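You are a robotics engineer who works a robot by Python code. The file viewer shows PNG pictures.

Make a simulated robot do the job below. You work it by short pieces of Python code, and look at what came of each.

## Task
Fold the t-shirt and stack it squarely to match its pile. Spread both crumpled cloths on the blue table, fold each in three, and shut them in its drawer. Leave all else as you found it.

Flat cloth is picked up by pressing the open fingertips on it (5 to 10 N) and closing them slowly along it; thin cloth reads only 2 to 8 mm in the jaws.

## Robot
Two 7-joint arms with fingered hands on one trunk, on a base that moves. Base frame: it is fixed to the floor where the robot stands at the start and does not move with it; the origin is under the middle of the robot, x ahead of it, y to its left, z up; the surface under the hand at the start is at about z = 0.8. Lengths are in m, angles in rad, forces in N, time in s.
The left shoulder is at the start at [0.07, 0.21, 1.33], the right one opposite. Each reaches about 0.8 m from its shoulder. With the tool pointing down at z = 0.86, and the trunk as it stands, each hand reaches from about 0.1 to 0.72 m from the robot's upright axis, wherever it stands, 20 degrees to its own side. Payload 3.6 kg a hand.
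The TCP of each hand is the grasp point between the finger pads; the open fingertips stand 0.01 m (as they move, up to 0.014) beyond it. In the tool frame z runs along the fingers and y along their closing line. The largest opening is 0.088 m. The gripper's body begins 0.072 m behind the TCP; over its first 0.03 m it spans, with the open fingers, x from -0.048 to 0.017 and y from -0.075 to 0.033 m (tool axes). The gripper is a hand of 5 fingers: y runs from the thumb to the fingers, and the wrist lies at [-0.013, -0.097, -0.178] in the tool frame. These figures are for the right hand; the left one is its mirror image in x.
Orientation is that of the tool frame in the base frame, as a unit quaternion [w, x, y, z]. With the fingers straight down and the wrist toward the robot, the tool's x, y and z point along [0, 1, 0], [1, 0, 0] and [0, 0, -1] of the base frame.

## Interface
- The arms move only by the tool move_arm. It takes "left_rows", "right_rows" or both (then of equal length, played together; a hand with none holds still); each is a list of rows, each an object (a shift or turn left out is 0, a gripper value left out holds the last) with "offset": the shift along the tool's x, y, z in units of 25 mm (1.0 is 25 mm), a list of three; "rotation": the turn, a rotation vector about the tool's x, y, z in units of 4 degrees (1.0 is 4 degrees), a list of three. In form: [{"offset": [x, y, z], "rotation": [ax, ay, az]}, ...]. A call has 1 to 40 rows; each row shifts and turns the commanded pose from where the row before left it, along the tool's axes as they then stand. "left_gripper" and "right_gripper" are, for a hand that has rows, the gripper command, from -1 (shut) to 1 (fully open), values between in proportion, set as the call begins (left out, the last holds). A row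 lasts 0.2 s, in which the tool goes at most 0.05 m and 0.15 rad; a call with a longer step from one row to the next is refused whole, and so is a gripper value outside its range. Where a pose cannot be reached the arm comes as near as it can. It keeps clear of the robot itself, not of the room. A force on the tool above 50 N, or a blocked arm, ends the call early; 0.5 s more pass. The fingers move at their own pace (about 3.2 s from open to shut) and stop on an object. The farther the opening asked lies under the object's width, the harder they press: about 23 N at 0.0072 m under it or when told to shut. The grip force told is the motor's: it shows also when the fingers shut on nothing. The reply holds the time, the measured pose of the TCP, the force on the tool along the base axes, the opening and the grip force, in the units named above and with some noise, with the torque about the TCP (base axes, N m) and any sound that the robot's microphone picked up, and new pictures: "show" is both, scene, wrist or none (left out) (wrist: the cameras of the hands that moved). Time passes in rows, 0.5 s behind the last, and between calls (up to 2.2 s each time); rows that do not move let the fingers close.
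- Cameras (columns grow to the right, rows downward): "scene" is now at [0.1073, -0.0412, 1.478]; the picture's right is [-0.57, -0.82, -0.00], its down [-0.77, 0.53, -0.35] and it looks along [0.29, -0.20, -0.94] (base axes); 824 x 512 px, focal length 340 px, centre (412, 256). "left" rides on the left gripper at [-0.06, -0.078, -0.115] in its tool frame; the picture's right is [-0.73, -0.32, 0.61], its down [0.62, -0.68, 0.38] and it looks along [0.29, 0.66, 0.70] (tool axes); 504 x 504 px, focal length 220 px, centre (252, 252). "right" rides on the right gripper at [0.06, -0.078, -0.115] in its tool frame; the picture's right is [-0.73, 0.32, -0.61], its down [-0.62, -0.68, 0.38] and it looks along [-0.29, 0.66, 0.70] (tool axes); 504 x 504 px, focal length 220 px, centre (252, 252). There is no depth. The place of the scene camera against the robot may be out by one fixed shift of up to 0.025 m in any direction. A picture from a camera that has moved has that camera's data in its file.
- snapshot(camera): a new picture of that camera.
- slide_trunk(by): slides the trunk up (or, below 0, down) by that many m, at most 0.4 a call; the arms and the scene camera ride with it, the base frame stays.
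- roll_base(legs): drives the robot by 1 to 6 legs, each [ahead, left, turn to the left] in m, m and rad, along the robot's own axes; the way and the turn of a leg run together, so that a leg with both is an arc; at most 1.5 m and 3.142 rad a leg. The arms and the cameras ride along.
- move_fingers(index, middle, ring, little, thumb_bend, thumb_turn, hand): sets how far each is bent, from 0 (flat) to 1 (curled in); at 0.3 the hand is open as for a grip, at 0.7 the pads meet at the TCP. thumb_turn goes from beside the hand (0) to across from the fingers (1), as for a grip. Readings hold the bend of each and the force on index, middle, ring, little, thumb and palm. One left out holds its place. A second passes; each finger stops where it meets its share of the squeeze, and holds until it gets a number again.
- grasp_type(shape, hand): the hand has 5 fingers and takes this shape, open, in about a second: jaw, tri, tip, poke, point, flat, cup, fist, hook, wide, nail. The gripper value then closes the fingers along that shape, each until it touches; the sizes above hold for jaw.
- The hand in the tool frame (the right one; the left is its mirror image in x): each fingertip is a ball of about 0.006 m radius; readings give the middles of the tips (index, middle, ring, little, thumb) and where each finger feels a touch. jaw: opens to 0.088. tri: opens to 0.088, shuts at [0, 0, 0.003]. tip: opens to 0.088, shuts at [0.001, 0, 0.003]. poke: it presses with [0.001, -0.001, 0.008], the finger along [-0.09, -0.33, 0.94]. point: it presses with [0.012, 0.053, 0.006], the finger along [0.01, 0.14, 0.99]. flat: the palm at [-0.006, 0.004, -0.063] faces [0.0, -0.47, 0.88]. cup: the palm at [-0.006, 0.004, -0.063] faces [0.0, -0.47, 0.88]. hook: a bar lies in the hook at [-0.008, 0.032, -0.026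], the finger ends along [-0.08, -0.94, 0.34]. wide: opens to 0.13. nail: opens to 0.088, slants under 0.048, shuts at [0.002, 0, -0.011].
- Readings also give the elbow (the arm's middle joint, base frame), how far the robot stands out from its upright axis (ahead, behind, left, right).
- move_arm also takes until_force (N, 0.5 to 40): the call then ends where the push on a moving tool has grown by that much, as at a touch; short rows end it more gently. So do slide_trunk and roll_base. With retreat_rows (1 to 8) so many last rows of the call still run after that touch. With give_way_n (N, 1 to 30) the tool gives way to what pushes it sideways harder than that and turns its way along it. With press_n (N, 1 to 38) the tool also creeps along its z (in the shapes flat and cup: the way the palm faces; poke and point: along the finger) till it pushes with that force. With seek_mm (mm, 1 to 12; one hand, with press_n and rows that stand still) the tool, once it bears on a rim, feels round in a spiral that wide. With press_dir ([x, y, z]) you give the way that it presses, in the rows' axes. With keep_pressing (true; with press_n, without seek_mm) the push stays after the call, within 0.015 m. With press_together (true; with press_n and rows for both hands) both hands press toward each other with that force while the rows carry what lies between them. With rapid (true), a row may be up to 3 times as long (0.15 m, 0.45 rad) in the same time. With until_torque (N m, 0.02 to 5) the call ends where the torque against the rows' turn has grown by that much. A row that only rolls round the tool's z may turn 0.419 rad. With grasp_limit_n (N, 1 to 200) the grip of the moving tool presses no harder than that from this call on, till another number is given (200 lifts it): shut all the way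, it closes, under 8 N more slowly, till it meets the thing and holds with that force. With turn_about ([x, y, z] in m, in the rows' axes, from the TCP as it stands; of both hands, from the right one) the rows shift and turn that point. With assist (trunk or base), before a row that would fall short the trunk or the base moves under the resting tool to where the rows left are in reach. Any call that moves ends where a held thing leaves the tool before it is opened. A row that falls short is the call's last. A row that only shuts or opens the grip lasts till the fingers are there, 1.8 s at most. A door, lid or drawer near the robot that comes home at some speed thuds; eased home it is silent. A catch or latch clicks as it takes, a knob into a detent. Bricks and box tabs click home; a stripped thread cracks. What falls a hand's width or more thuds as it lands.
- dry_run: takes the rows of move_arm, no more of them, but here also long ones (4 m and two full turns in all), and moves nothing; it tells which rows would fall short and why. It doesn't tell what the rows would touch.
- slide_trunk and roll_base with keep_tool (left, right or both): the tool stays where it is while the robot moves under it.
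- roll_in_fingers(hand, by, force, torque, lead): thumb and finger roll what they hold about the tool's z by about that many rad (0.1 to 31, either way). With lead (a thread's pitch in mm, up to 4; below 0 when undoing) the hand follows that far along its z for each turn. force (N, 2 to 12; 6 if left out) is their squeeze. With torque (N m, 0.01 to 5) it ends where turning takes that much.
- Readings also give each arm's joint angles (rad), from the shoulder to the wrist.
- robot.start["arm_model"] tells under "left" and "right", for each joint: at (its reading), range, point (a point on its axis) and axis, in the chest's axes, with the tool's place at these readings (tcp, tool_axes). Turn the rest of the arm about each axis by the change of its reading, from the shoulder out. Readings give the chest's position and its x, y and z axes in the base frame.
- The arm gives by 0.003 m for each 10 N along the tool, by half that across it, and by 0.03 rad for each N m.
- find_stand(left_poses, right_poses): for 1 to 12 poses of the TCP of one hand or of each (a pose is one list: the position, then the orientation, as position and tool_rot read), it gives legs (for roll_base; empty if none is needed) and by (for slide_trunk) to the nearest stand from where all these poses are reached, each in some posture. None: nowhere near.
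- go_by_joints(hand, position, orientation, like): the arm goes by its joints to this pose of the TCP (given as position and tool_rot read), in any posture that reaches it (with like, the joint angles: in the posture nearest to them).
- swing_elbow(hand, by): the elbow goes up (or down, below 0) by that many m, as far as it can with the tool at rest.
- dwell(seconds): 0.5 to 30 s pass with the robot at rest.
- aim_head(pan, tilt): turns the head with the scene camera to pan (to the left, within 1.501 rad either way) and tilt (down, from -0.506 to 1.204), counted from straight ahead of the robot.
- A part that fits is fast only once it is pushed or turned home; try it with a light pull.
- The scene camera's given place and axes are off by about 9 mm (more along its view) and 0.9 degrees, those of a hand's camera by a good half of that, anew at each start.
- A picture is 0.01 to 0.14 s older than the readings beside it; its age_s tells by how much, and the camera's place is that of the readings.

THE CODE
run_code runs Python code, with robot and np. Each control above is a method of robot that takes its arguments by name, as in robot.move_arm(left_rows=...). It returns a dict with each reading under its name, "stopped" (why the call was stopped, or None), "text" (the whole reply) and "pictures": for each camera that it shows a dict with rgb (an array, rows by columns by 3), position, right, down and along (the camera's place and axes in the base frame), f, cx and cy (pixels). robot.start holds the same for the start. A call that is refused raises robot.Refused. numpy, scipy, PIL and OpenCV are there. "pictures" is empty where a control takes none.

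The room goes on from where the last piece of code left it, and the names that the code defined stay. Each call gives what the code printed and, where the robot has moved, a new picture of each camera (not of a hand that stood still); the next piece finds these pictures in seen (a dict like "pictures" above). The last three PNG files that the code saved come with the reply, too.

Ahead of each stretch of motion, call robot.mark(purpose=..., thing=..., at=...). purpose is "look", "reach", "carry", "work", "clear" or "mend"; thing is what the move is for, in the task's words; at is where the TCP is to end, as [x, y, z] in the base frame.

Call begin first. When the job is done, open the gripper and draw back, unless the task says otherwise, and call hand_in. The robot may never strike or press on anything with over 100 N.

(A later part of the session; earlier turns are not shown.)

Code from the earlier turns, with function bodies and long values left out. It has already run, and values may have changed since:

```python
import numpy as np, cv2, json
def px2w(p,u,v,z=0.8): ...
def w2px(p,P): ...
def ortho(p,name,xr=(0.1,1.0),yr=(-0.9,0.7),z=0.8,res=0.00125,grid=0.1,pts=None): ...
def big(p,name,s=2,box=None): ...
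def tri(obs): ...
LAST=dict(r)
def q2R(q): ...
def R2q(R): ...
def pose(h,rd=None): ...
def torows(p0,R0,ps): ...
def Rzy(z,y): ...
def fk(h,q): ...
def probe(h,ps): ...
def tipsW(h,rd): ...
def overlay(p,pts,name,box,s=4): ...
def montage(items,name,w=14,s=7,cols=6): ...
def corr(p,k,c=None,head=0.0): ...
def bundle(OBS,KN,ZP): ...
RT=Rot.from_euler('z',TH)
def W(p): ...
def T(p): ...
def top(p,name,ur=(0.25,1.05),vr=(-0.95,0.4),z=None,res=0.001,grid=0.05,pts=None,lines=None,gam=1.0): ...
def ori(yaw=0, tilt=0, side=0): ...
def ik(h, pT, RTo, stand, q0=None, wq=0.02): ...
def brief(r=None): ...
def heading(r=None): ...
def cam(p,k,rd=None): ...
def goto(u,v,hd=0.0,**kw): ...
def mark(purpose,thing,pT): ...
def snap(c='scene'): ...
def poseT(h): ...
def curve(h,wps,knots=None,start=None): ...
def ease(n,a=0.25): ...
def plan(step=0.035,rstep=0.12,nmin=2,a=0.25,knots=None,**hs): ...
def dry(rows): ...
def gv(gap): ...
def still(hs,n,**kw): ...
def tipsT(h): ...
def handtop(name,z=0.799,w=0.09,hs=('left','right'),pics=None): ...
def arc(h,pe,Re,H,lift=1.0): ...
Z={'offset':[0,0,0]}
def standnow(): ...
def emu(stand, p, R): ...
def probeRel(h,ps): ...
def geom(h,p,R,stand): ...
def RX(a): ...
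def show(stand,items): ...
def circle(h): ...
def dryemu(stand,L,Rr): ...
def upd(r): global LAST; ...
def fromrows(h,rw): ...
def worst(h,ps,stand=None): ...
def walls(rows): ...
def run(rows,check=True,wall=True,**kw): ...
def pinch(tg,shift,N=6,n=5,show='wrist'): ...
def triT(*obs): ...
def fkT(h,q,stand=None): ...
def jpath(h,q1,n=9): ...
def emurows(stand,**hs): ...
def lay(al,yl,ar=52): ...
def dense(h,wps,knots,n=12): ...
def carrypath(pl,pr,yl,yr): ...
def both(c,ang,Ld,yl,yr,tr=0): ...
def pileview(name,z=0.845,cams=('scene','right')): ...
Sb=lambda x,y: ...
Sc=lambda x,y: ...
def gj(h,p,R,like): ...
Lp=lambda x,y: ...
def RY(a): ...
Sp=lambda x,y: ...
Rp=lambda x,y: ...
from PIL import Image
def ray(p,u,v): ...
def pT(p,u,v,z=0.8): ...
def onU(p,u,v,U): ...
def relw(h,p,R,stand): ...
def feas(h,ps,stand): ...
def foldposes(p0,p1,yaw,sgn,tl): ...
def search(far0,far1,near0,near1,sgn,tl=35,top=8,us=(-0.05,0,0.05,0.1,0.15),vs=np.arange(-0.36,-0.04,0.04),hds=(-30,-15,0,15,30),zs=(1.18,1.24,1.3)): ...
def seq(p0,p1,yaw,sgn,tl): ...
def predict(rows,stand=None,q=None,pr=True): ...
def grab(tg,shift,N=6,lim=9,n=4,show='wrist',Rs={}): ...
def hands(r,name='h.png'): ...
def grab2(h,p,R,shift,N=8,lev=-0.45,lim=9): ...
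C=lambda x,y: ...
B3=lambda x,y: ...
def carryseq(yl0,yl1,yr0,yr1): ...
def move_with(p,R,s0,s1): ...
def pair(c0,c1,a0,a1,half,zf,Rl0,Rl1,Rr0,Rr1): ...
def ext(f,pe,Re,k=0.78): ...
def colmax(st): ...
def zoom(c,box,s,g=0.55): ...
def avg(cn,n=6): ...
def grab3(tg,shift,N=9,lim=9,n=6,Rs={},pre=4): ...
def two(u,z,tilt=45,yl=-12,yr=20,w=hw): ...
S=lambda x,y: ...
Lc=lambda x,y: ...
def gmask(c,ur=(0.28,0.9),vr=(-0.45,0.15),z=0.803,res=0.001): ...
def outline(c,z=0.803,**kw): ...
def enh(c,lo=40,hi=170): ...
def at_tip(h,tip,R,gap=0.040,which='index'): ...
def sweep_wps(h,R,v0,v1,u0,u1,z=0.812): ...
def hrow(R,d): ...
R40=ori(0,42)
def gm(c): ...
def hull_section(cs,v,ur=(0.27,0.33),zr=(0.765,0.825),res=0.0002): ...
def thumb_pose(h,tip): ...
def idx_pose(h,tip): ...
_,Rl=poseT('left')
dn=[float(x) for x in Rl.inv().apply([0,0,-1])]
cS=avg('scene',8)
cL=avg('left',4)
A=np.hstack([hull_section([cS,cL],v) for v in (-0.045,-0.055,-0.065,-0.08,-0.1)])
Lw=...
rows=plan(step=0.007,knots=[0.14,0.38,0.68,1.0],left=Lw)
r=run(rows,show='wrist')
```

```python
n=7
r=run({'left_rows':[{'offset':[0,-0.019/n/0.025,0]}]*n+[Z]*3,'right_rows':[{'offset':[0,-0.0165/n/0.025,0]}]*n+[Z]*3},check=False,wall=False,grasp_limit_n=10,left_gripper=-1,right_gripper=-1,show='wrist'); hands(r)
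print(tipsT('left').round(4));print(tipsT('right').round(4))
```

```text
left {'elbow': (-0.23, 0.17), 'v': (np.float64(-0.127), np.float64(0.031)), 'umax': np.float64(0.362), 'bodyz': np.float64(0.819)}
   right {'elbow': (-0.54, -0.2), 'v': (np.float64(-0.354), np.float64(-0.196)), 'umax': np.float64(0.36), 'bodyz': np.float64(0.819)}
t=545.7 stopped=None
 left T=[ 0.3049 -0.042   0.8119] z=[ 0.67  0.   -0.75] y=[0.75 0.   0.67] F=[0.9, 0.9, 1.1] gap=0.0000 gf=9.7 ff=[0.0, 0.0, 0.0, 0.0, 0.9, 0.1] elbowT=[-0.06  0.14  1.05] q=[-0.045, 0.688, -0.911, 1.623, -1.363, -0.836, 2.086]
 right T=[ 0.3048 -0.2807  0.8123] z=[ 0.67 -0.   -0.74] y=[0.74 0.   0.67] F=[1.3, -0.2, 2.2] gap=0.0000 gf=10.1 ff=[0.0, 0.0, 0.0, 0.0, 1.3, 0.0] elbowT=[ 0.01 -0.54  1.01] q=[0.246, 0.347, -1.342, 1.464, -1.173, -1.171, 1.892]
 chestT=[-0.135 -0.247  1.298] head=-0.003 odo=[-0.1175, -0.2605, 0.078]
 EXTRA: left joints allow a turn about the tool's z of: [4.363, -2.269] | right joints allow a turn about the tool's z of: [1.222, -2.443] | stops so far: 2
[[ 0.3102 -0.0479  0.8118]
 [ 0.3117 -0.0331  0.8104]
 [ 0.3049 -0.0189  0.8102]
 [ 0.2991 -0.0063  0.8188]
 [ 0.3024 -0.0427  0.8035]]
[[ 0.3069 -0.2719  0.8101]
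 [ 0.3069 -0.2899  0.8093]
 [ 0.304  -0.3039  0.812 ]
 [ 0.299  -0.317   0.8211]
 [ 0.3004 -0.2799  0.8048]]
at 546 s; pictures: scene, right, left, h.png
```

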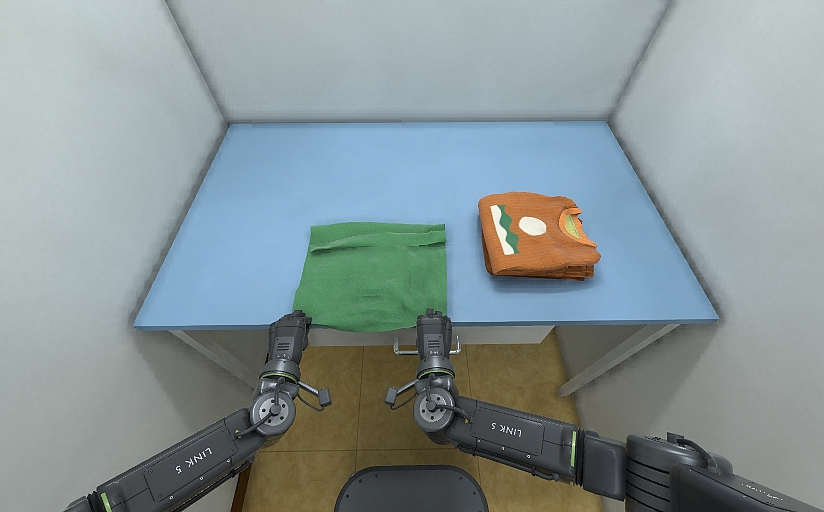

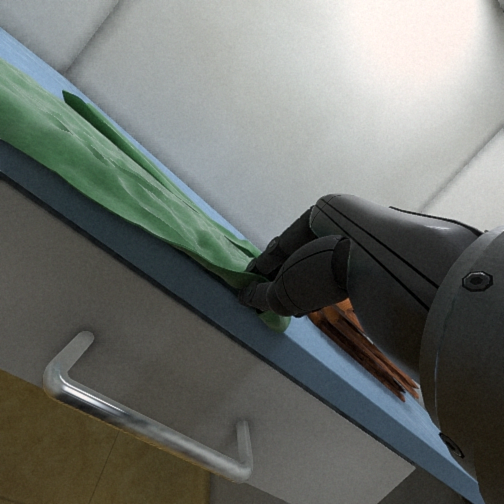

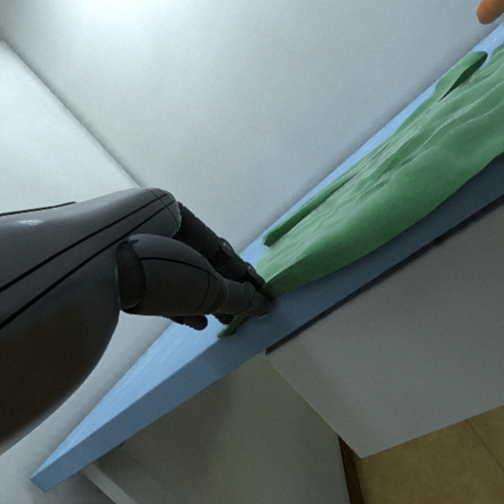

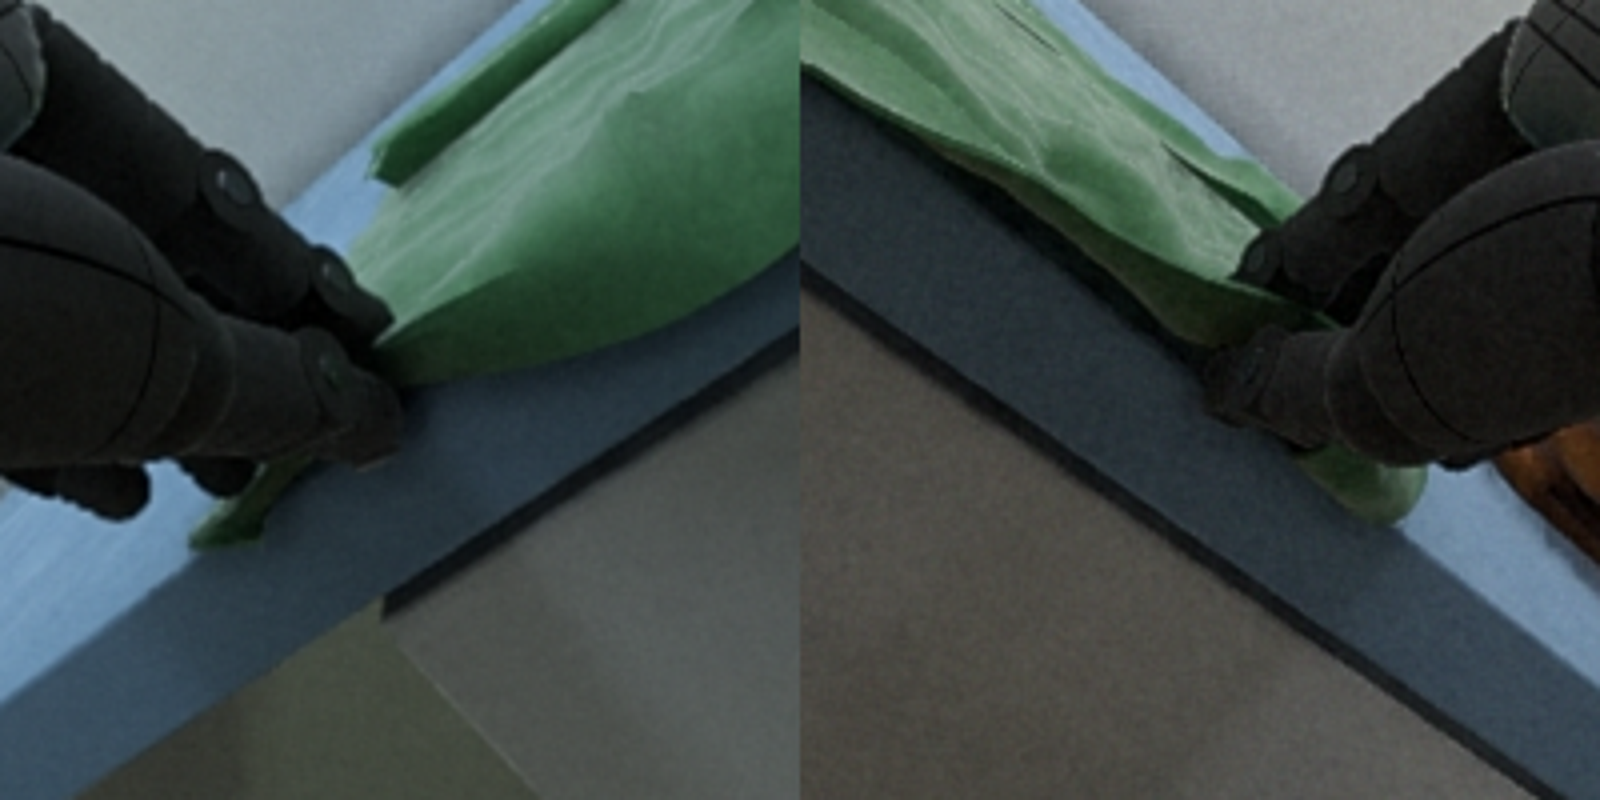

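```python
mark('work','green cloth, lift to fold in three',(0.56,-0.062,1.23))
pl,_=poseT('left');pr,_=poseT('right')
rows=plan(step=0.018,nmin=4,knots=[0.25,1.0],left=[(pl+[0.001,0,0.018],None),((0.335,-0.043,0.875),R40)],right=[(pr+[0.001,0,0.018],None),((0.335,-0.284,0.875),R40)])
r=run(rows,show='wrist'); hands(r)
```

```text
dry n=6: every row is in reach
   left {'elbow': (-0.25, 0.18), 'v': (np.float64(-0.128), np.float64(0.031)), 'umax': np.float64(0.38), 'bodyz': np.float64(0.827)}
   right {'elbow': (-0.56, -0.18), 'v': (np.float64(-0.357), np.float64(-0.196)), 'umax': np.float64(0.38), 'bodyz': np.float64(0.826)}
t=548.1 stopped=None
 left T=[ 0.3347 -0.0433  0.8743] z=[ 0.67 -0.   -0.74] y=[ 0.74 -0.    0.67] F=[1.8, 1.9, -0.6] gap=0.0000 gf=10.4 ff=[0.1, 0.1, 0.0, 0.0, 0.0, 0.1] elbowT=[-0.05  0.16  1.06] q=[-0.002, 0.766, -0.86, 1.824, -1.127, -0.82, 1.854]
 right T=[ 0.3354 -0.2836  0.8744] z=[ 0.67 -0.   -0.74] y=[0.74 0.   0.67] F=[0.9, 0.2, -0.1] gap=0.0000 gf=10.2 ff=[0.0, 0.1, 0.1, 0.1, 0.0, 0.0] elbowT=[ 0.03 -0.55  1.02] q=[0.291, 0.405, -1.264, 1.677, -1.035, -1.161, 1.684]
 chestT=[-0.134 -0.246  1.298] head=-0.003 odo=[-0.1174, -0.2605, 0.078]
 EXTRA: left joints allow a turn about the tool's z of: [2.094, -1.92] | right joints allow a turn about the tool's z of: [1.047, -2.269] | stops so far: 2
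at 548 s; pictures: scene, right, left, h.png
```

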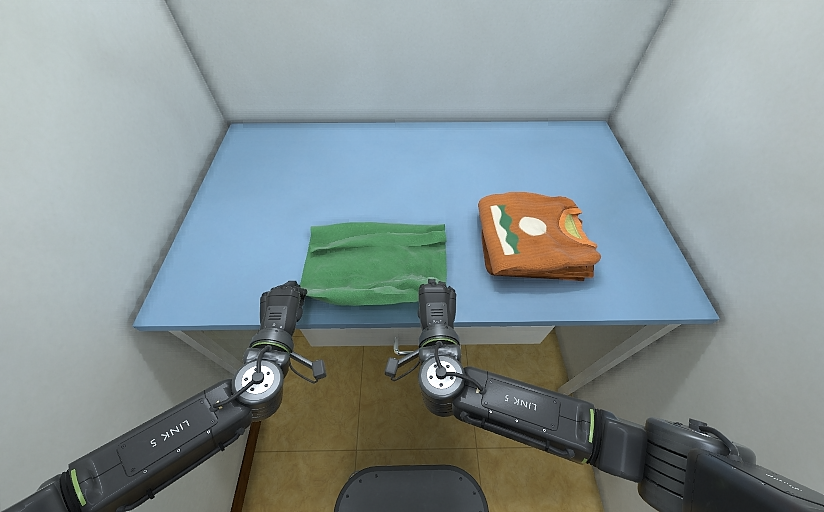

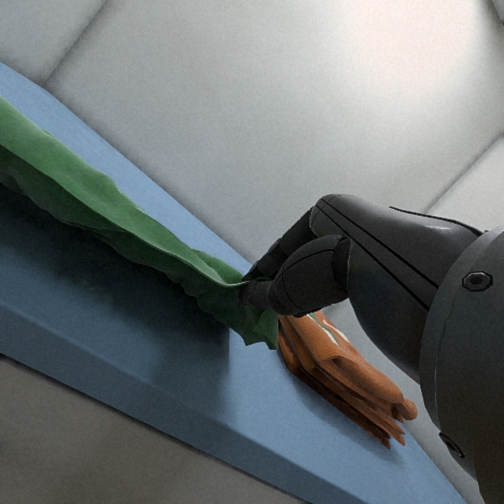

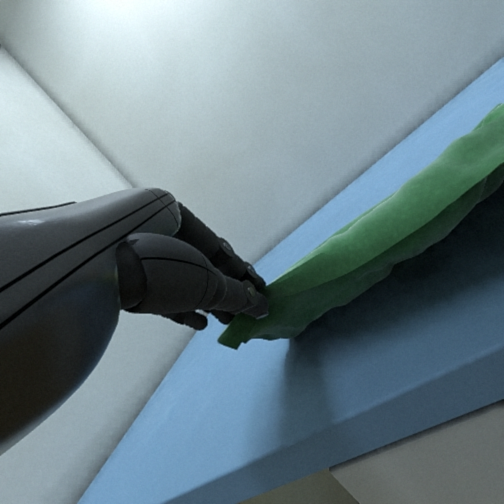

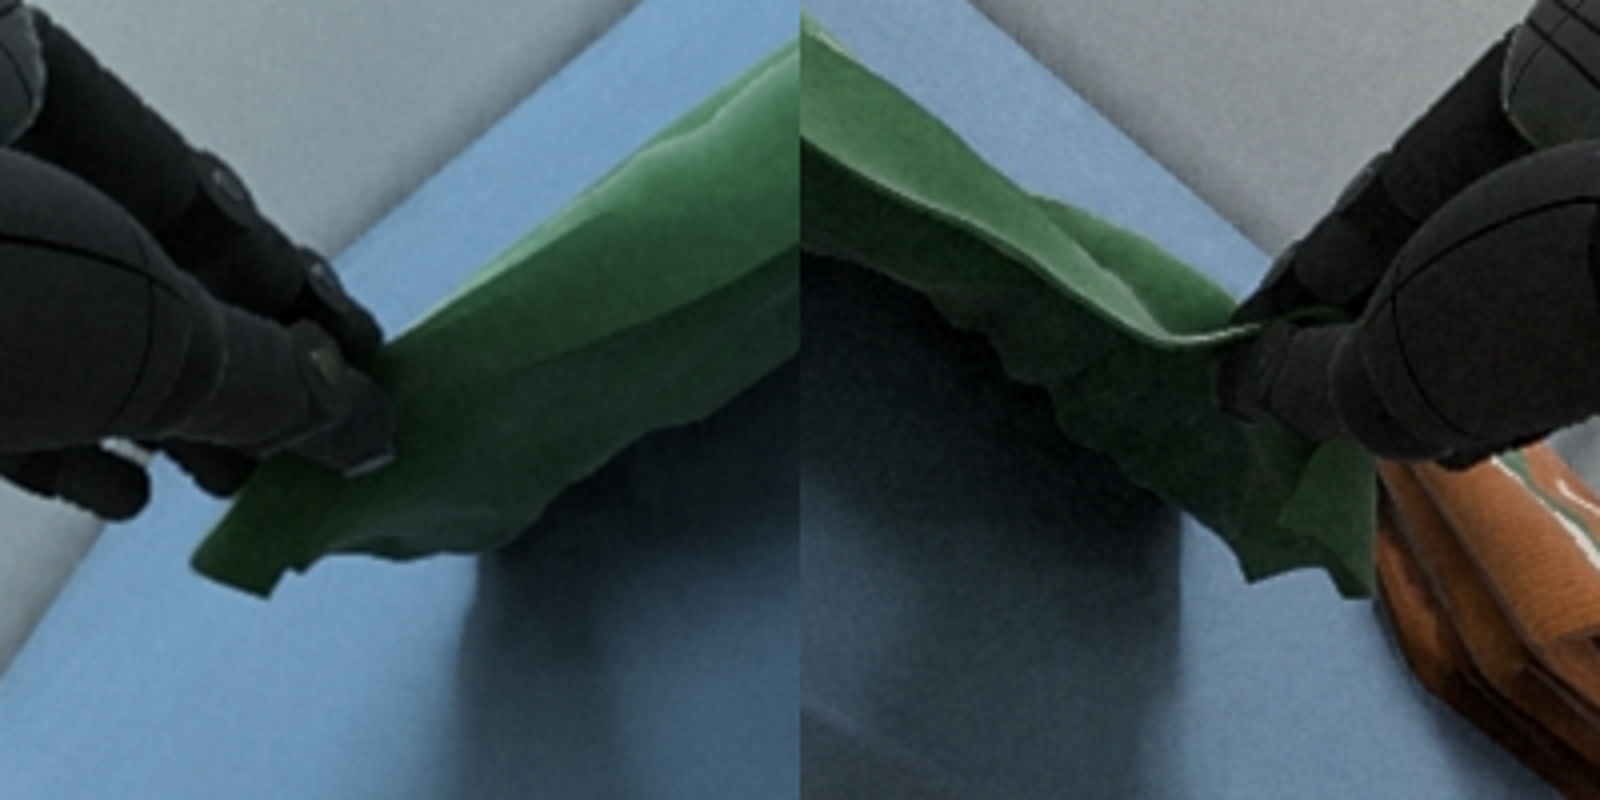

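```python
R35=ori(0,38)
rows=plan(step=0.028,knots=[0.45,1.0],left=[((0.43,-0.050,1.04),R40),((0.565,-0.058,1.225),R35)],right=[((0.43,-0.292,1.04),R40),((0.565,-0.300,1.225),R35)])
o=predict(rows); assert o['left'][0][:,1].max()<0.25
r=run(rows,wall=False,show='both')
cS=avg('scene',4); big(cS,'a.png',4,(260,0,520,280))
```

```text
left elbow v 0.13 0.18 z 1.06 1.19 end [0.17 0.13 1.19] [ 1.08  0.64 -0.83  1.68  0.25 -1.05  0.86]
right elbow v -0.56 -0.52 z 1.02 1.18 end [ 0.21 -0.52  1.18] [ 1.11  0.28 -0.88  1.56  0.02 -1.21  0.9 ]
dry n=20: every row is in reach
   left {'elbow': (-0.28, 0.2), 'v': (np.float64(-0.143), np.float64(0.03)), 'umax': np.float64(0.612), 'bodyz': np.float64(0.887)}
   right {'elbow': (-0.59, -0.17), 'v': (np.float64(-0.373), np.float64(-0.199)), 'umax': np.float64(0.612), 'bodyz': np.float64(0.887)}
t=552.7 stopped=None
 left T=[ 0.5659 -0.0576  1.2252] z=[ 0.61 -0.   -0.79] y=[0.79 0.   0.61] F=[0.8, 1.0, -1.2] gap=0.0000 gf=10.3 ff=[0.1, 0.0, 0.1, 0.1, 0.0, 0.0] elbowT=[0.17 0.13 1.19] q=[1.058, 0.632, -0.794, 1.691, 0.253, -1.066, 0.829]
 right T=[ 0.5662 -0.3009  1.2242] z=[ 0.62  0.   -0.79] y=[0.79 0.   0.62] F=[1.0, 0.4, 0.3] gap=0.0000 gf=9.9 ff=[0.1, 0.0, 0.1, 0.0, 0.0, 0.0] elbowT=[ 0.21 -0.52  1.18] q=[1.103, 0.272, -0.867, 1.569, 0.014, -1.223, 0.894]
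 chestT=[-0.131 -0.246  1.297] head=-0.003 odo=[-0.1174, -0.2605, 0.078]
 EXTRA: left joints allow a turn about the tool's z of: [2.094, -0.524] | right joints allow a turn about the tool's z of: [0.349, -2.269] | stops so far: 2
at 555 s; pictures: scene, right, left, a.png
```

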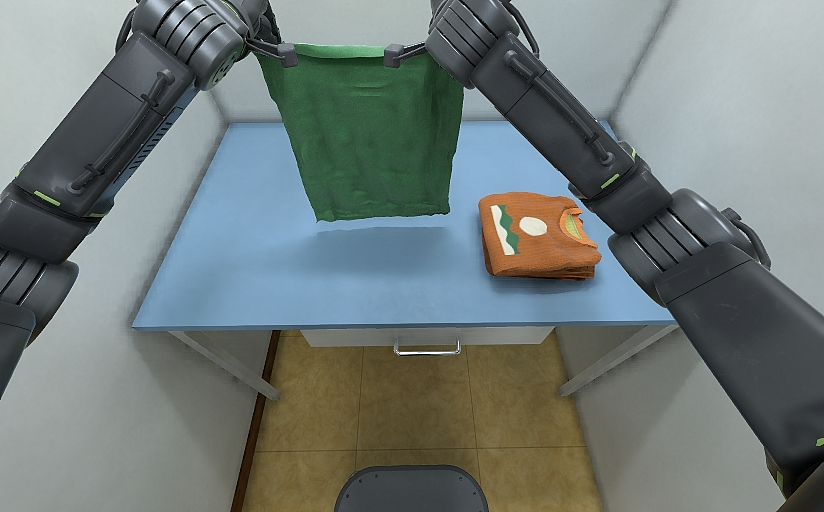

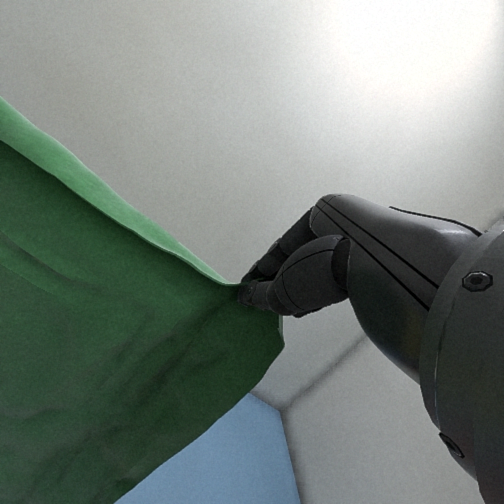

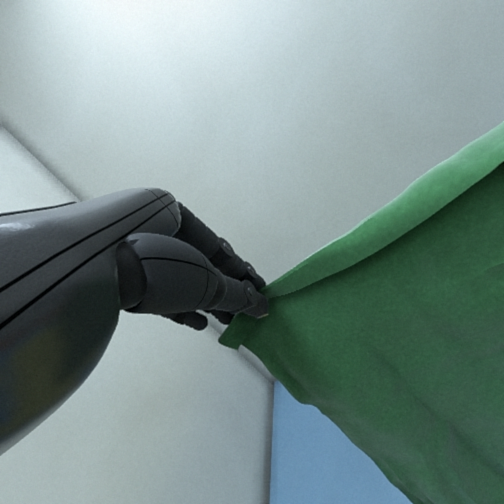

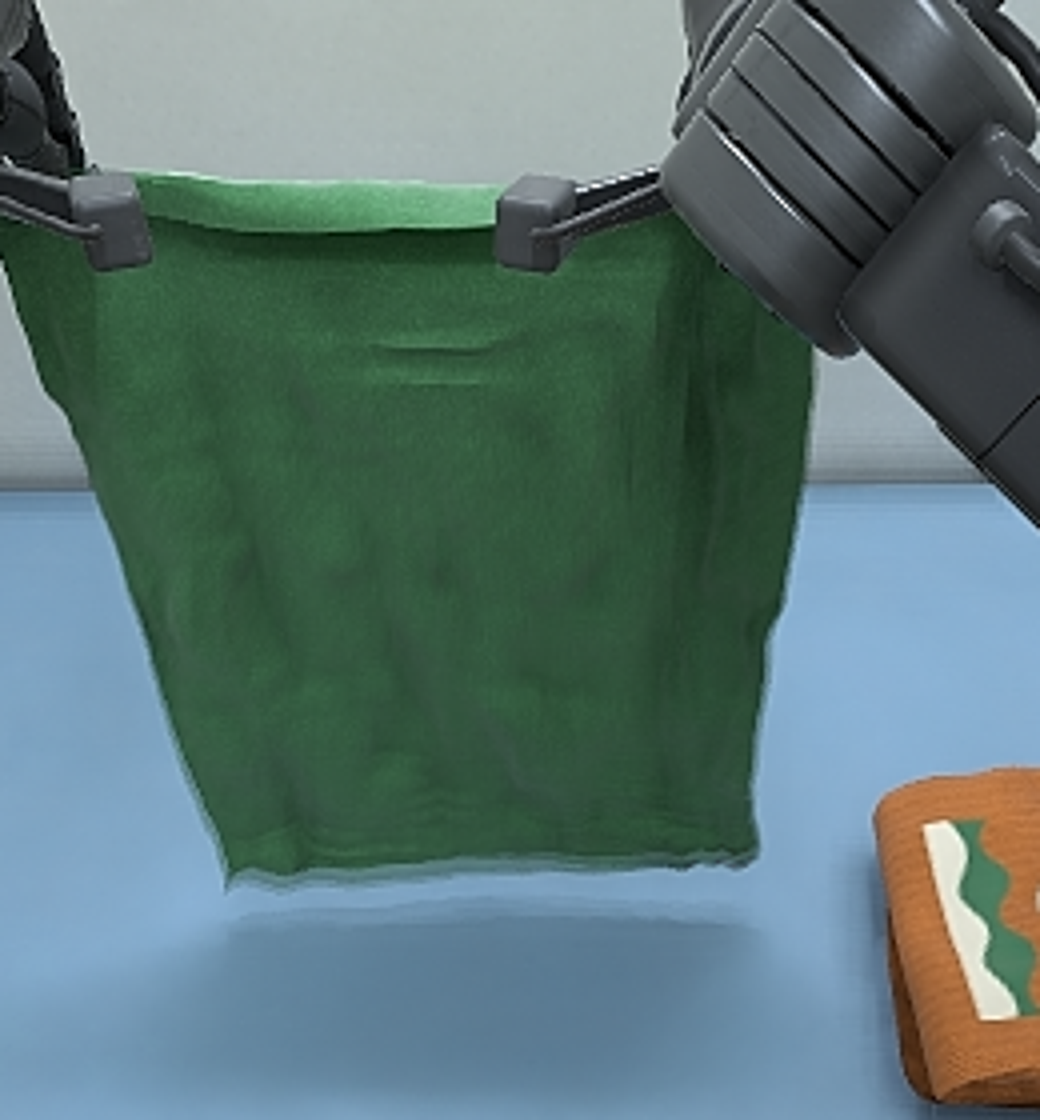

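```python
def front(c,u,zr=(0.78,1.26),vr=(-0.42,0.06),res=0.0005,gam=0.7):
    zs=np.arange(zr[1],zr[0],-res);vs=np.arange(vr[1],vr[0],-res);V,Zg=np.meshgrid(vs,zs)
    P=np.stack([np.full_like(V,u),V,Zg],-1)@RT.as_matrix().T
    uv,zc=w2px(c,P);uv=uv-0.5;uv[zc<0.01]=-100
    im=cv2.remap(np.ascontiguousarray(c['rgb']),uv[...,0].astype(np.float32),uv[...,1].astype(np.float32),cv2.INTER_CUBIC)
    f=im.astype(float);m=(f[...,1]-f[...,2]>10)&(f[...,1]-f[...,0]>12)
    im=(255*(im/255.)**gam).astype(np.uint8)
    for z in np.arange(0.8,zr[1],0.05): y=int((zr[1]-z)/res);cv2.line(im,(0,y),(im.shape[1],y),(255,0,0),1);cv2.putText(im,'%.2f'%z,(0,y-2),0,0.4,(255,0,0),1)
    for v in np.arange(-0.4,vr[1],0.05): x=int((vr[1]-v)/res);cv2.line(im,(x,0),(x,im.shape[0]),(255,0,0),1);cv2.putText(im,'%.2f'%v,(x+2,12),0,0.4,(255,0,0),1)
    return im,m,zs,vs
for k in range(5):
    c=snap('scene'); im,m,zs,vs=front(c,0.570)
    print(LAST['time'],[round(float(zs[np.where(m[:,np.argmin(abs(vs-v))])[0].max()]),3) for v in (-0.04,-0.1,-0.18,-0.26,-0.33)],[ (round(float(vs[np.where(m[np.argmin(abs(zs-z))])[0].min()]),3),round(float(vs[np.where(m[np.argmin(abs(zs-z))])[0].max()]),3)) for z in (0.87,1.0,1.1)])
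Image.fromarray(im).save('a.png')
```

```text
552.7 [0.831, 0.831, 0.84, 0.836, 0.846] [(-0.035, -0.347), (-0.034, -0.342), (-0.034, -0.351)]
552.7 [0.831, 0.83, 0.84, 0.836, 0.845] [(-0.035, -0.347), (-0.034, -0.342), (-0.034, -0.351)]
552.7 [0.831, 0.831, 0.84, 0.836, 0.845] [(-0.035, -0.346), (-0.034, -0.342), (-0.034, -0.351)]
552.7 [0.831, 0.83, 0.84, 0.836, 0.845] [(-0.035, -0.347), (-0.034, -0.342), (-0.034, -0.351)]
552.7 [0.831, 0.83, 0.84, 0.836, 0.845] [(-0.035, -0.346), (-0.034, -0.342), (-0.034, -0.351)]
at 556 s; pictures: a.png
```

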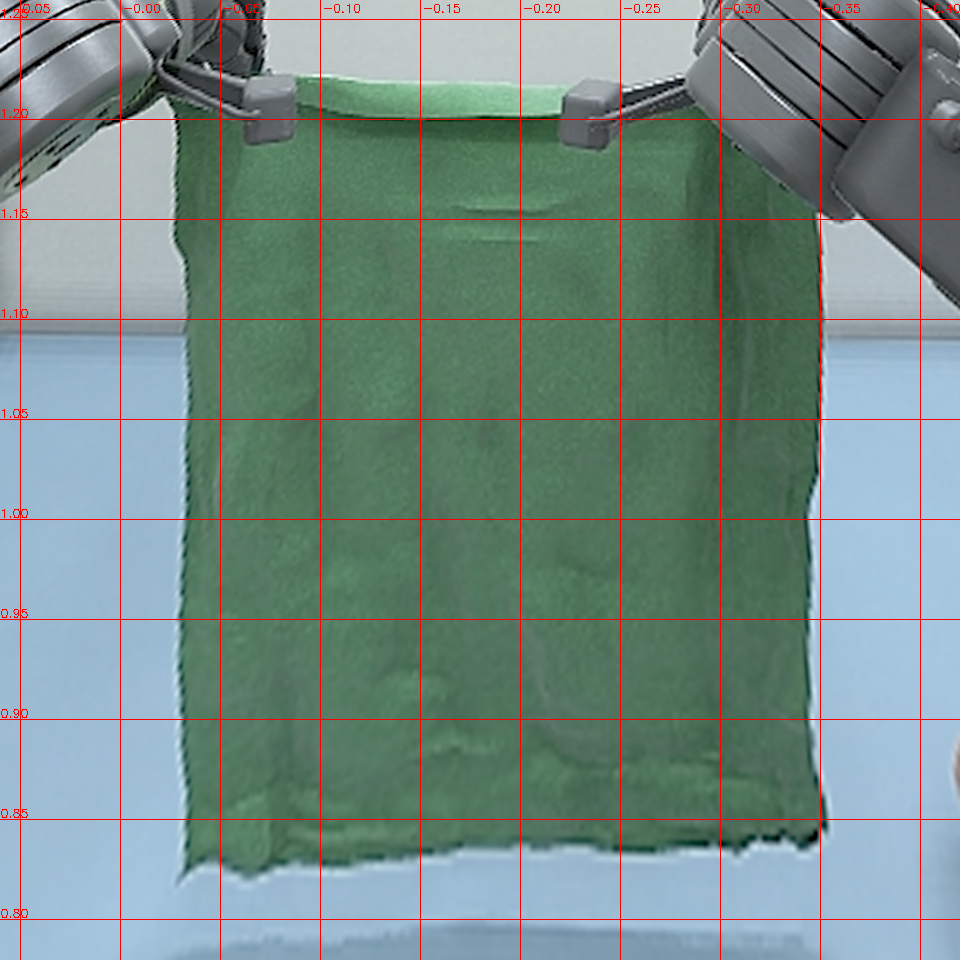

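```python
mark('work','green cloth, fold in three',(0.422,-0.058,0.828))
VL,VR=-0.058,-0.3005
pts=[(0.548,1.192),(0.482,1.163),(0.420,1.088),(0.398,1.045),(0.418,1.012),(0.470,0.972)]
rows=plan(step=0.02,a=0.15,left=[((u,VL,z),R35) for u,z in pts],right=[((u,VR,z+0.002),R35) for u,z in pts])
o=predict(rows); assert o['left'][0][:,1].max()<0.25
r=run(rows,wall=False,show='both')
cS=avg('scene',4); top(cS,'a.png',ur=(0.30,0.62),vr=(-0.44,0.08),z=0.805,res=0.0005,grid=0.02,gam=0.7); outline(cS,z=0.805)
```

```text
left elbow v 0.13 0.19 z 1.08 1.18 end [0.06 0.15 1.08] [ 0.45  0.7  -0.88  1.77 -0.45 -0.81  1.35]
right elbow v -0.57 -0.52 z 1.05 1.17 end [ 0.1  -0.54  1.05] [ 0.54  0.37 -1.01  1.66 -0.56 -1.01  1.3 ]
dry n=23: every row is in reach
   left {'elbow': (-0.3, 0.21), 'v': (np.float64(-0.143), np.float64(0.015)), 'umax': np.float64(0.612), 'bodyz': np.float64(0.989)}
   right {'elbow': (-0.6, -0.16), 'v': (np.float64(-0.374), np.float64(-0.215)), 'umax': np.float64(0.612), 'bodyz': np.float64(0.991)}
t=561.1 stopped=None
 left T=[ 0.4706 -0.057   0.972 ] z=[ 0.61  0.01 -0.79] y=[ 0.79 -0.    0.61] F=[1.0, 0.4, -0.5] gap=0.0000 gf=10.4 ff=[0.0, 0.1, 0.1, 0.0, 0.1, 0.0] elbowT=[0.06 0.15 1.08] q=[0.463, 0.71, -0.89, 1.768, -0.447, -0.81, 1.361]
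 right T=[ 0.4685 -0.3003  0.9749] z=[ 0.61  0.   -0.79] y=[0.79 0.   0.61] F=[0.4, 0.9, 1.1] gap=0.0000 gf=10.1 ff=[0.0, 0.1, 0.0, 0.1, 0.0, 0.0] elbowT=[ 0.07 -0.52  1.03] q=[0.403, 0.257, -0.799, 1.665, -0.599, -0.925, 1.101]
 chestT=[-0.132 -0.246  1.298] head=-0.003 odo=[-0.1174, -0.2605, 0.078]
 EXTRA: left joints allow a turn about the tool's z of: [5.585, -1.396] | right joints allow a turn about the tool's z of: [0.873, -1.745] | stops so far: 2
v 0.00: u 0.526..0.600
v -0.03: u 0.393..0.629
v -0.06: u 0.391..0.628
v -0.09: u 0.389..0.628
v -0.12: u 0.387..0.628
v -0.15: u 0.384..0.630
v -0.18: u 0.386..0.629
v -0.21: u 0.387..0.627
v -0.24: u 0.388..0.626
v -0.27: u 0.392..0.626
v -0.30: u 0.396..0.623
u 0.42: v -0.029..-0.287
u 0.46: v -0.036..-0.291
u 0.50: v -0.032..-0.257
u 0.54: v 0.029..-0.300
u 0.58: v 0.093..-0.371
u 0.62: v -0.008..-0.303
area 0.064163
at 561 s; pictures: scene, right, left, a.png
```

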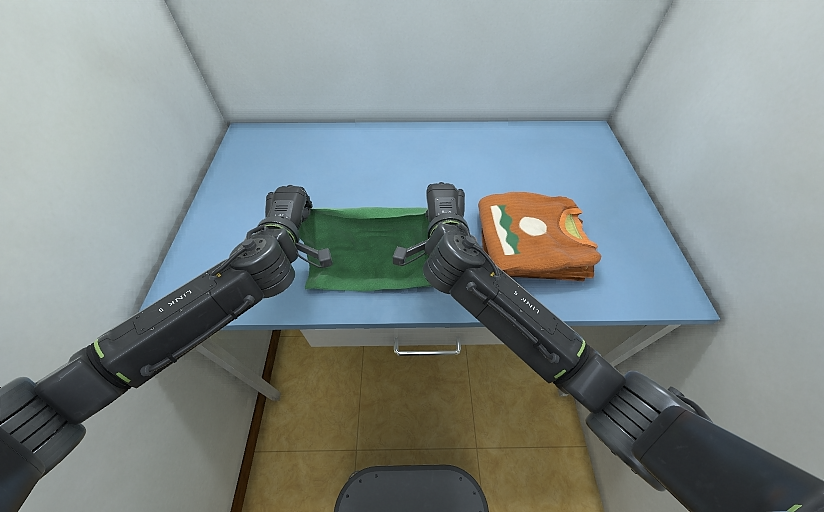

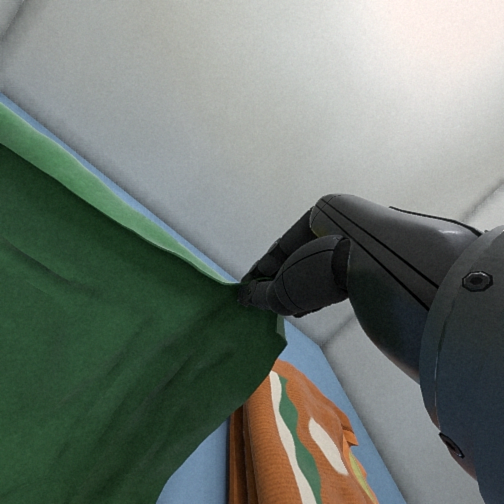

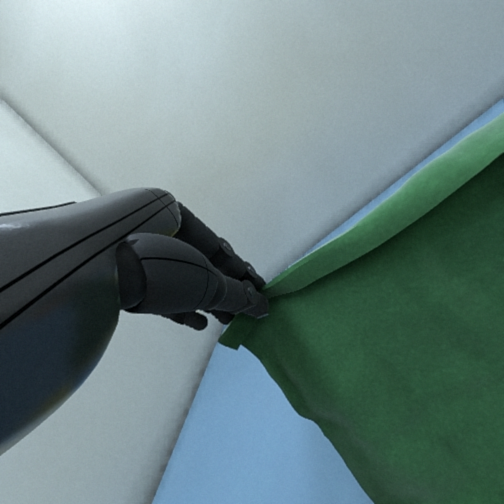

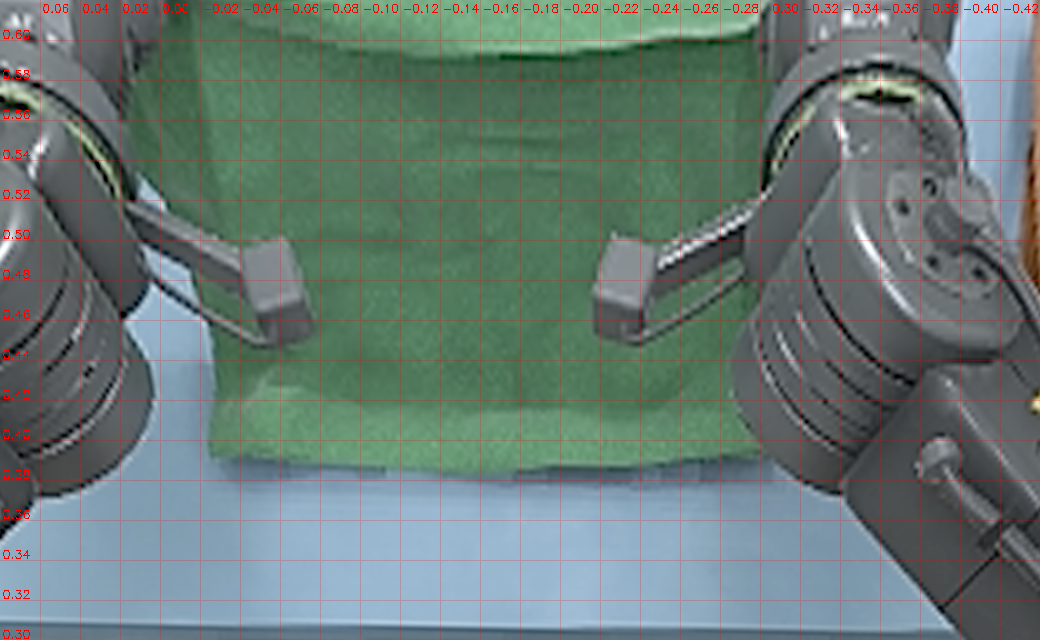

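```python
rows=plan(step=0.012,a=0.25,left=[((0.516,VL,1.012),R35)],right=[((0.514,VR,1.013),R35)])
r=run(rows,wall=False)
cS=avg('scene',4); top(cS,'a.png',ur=(0.30,0.62),vr=(-0.44,0.08),z=0.805,res=0.0005,grid=0.02,gam=0.7); outline(cS,z=0.805)
```

```text
dry n=7: every row is in reach
   left {'elbow': (-0.25, 0.17), 'v': (np.float64(-0.143), np.float64(0.015)), 'umax': np.float64(0.563), 'bodyz': np.float64(0.992)}
   right {'elbow': (-0.57, -0.19), 'v': (np.float64(-0.374), np.float64(-0.215)), 'umax': np.float64(0.561), 'bodyz': np.float64(0.995)}
t=563.1 stopped=None
 left T=[ 0.5151 -0.0575  1.0126] z=[ 0.61  0.01 -0.79] y=[ 0.79 -0.    0.61] F=[1.2, 0.9, -0.9] gap=0.0000 gf=9.5 ff=[0.0, 0.0, 0.1, 0.1, 0.1, 0.0] elbowT=[0.1  0.14 1.1 ] q=[0.616, 0.674, -0.894, 1.689, -0.281, -0.803, 1.241]
 right T=[ 0.5136 -0.3005  1.0123] z=[ 0.62 -0.   -0.79] y=[0.79 0.   0.62] F=[0.8, 0.3, 0.3] gap=0.0000 gf=10.0 ff=[0.0, 0.0, 0.0, 0.0, 0.0, 0.0] elbowT=[ 0.11 -0.51  1.05] q=[0.548, 0.225, -0.782, 1.573, -0.483, -0.922, 1.035]
 chestT=[-0.132 -0.246  1.298] head=-0.003 odo=[-0.1174, -0.2605, 0.078]
 EXTRA: left joints allow a turn about the tool's z of: [5.76, -1.396] | right joints allow a turn about the tool's z of: [0.873, -1.396] | stops so far: 2
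v 0.00: u 0.594..0.749
v -0.03: u 0.448..0.749
v -0.06: u 0.448..0.746
v -0.09: u 0.446..0.745
v -0.12: u 0.445..0.745
v -0.15: u 0.442..0.745
v -0.18: u 0.442..0.743
v -0.21: u 0.441..0.742
v -0.24: u 0.442..0.741
v -0.27: u 0.443..0.740
v -0.30: u 0.448..0.738
v -0.33: u 0.452..0.701
u 0.46: v -0.024..-0.354
u 0.50: v -0.029..-0.314
u 0.54: v -0.021..-0.289
u 0.58: v -0.020..-0.292
u 0.62: v -0.049..-0.257
u 0.66: v 0.051..-0.304
u 0.70: v 0.082..-0.334
u 0.74: v 0.014..-0.291
area 0.086203
at 564 s; pictures: scene, right, left, a.png
```

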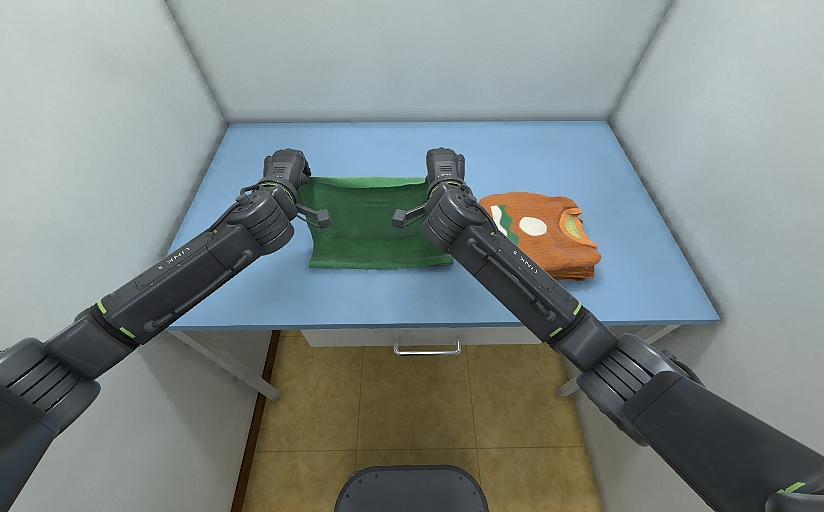

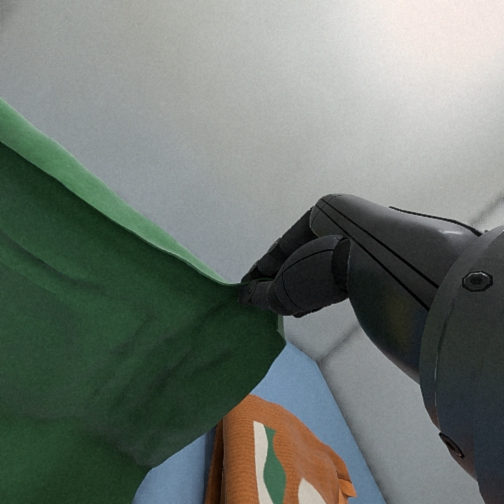

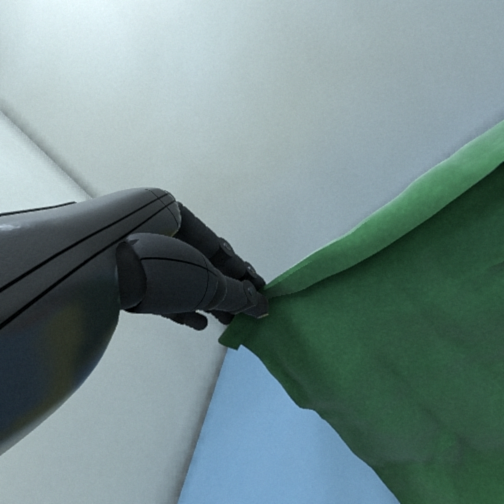

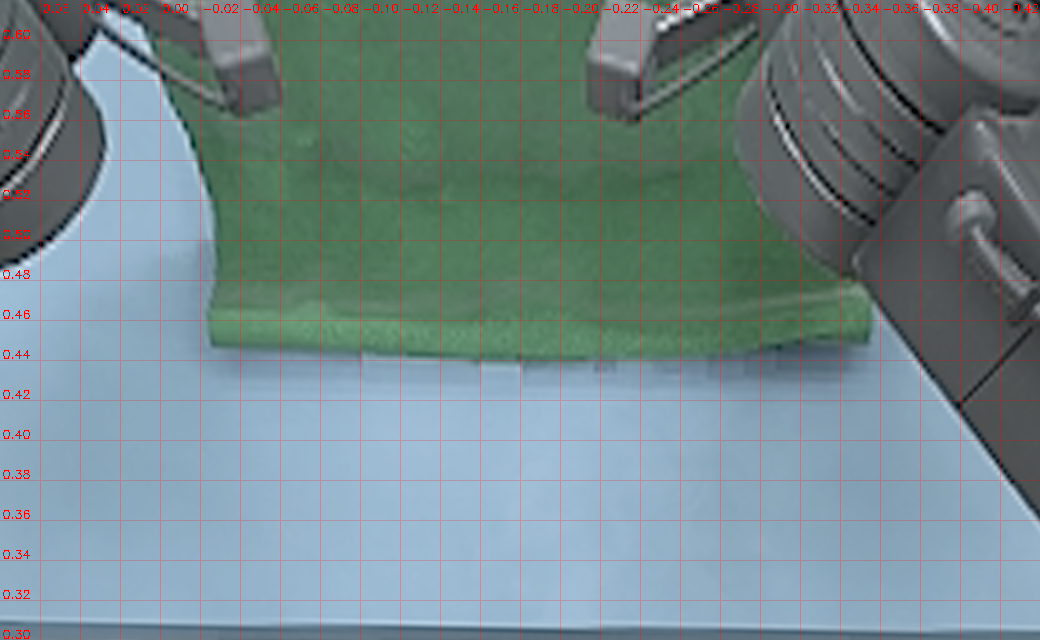

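```python
rows=plan(step=0.008,a=0.25,nmin=3,left=[((0.514,VL,1.035),R35)],right=[((0.512,VR,1.034),R35)])
r=run(rows,wall=False)
cS=avg('scene',6); top(cS,'a.png',ur=(0.38,0.62),vr=(-0.40,0.04),z=0.805,res=0.0004,grid=0.02,gam=0.6); outline(cS,z=0.805)
```

```text
dry n=4: every row is in reach
   left {'elbow': (-0.25, 0.17), 'v': (np.float64(-0.143), np.float64(0.015)), 'umax': np.float64(0.562), 'bodyz': np.float64(1.034)}
   right {'elbow': (-0.57, -0.2), 'v': (np.float64(-0.374), np.float64(-0.215)), 'umax': np.float64(0.561), 'bodyz': np.float64(1.033)}
t=565.0 stopped=None
 left T=[ 0.5148 -0.0581  1.0353] z=[ 0.61 -0.   -0.79] y=[0.79 0.   0.61] F=[1.0, 1.1, -1.5] gap=0.0000 gf=10.7 ff=[0.0, 0.0, 0.0, 0.0, 0.0, 0.0] elbowT=[0.1  0.14 1.11] q=[0.646, 0.693, -0.883, 1.74, -0.215, -0.843, 1.203]
 right T=[ 0.5124 -0.3004  1.0343] z=[ 0.62 -0.   -0.79] y=[0.79 0.   0.62] F=[1.3, 0.4, 0.0] gap=0.0000 gf=10.0 ff=[0.0, 0.1, 0.0, 0.0, 0.0, 0.1] elbowT=[ 0.11 -0.51  1.05] q=[0.567, 0.23, -0.771, 1.627, -0.436, -0.972, 0.986]
 chestT=[-0.132 -0.246  1.298] head=-0.003 odo=[-0.1174, -0.2605, 0.078]
 EXTRA: left joints allow a turn about the tool's z of: [5.76, -1.396] | right joints allow a turn about the tool's z of: [0.873, -1.396] | stops so far: 2
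v 0.00: u 0.585..0.784
v -0.03: u 0.448..0.784
v -0.06: u 0.447..0.782
v -0.09: u 0.451..0.781
v -0.12: u 0.454..0.781
v -0.15: u 0.455..0.780
v -0.18: u 0.458..0.777
v -0.21: u 0.458..0.775
v -0.24: u 0.457..0.775
v -0.27: u 0.457..0.774
v -0.30: u 0.456..0.773
v -0.33: u 0.453..0.735
u 0.46: v -0.025..-0.354
u 0.50: v -0.024..-0.354
u 0.54: v -0.016..-0.307
u 0.58: v -0.003..-0.289
u 0.62: v 0.004..-0.296
u 0.66: v -0.000..-0.270
u 0.70: v 0.073..-0.307
u 0.74: v 0.097..-0.340
area 0.097964
at 565 s; pictures: scene, right, left, a.png
```

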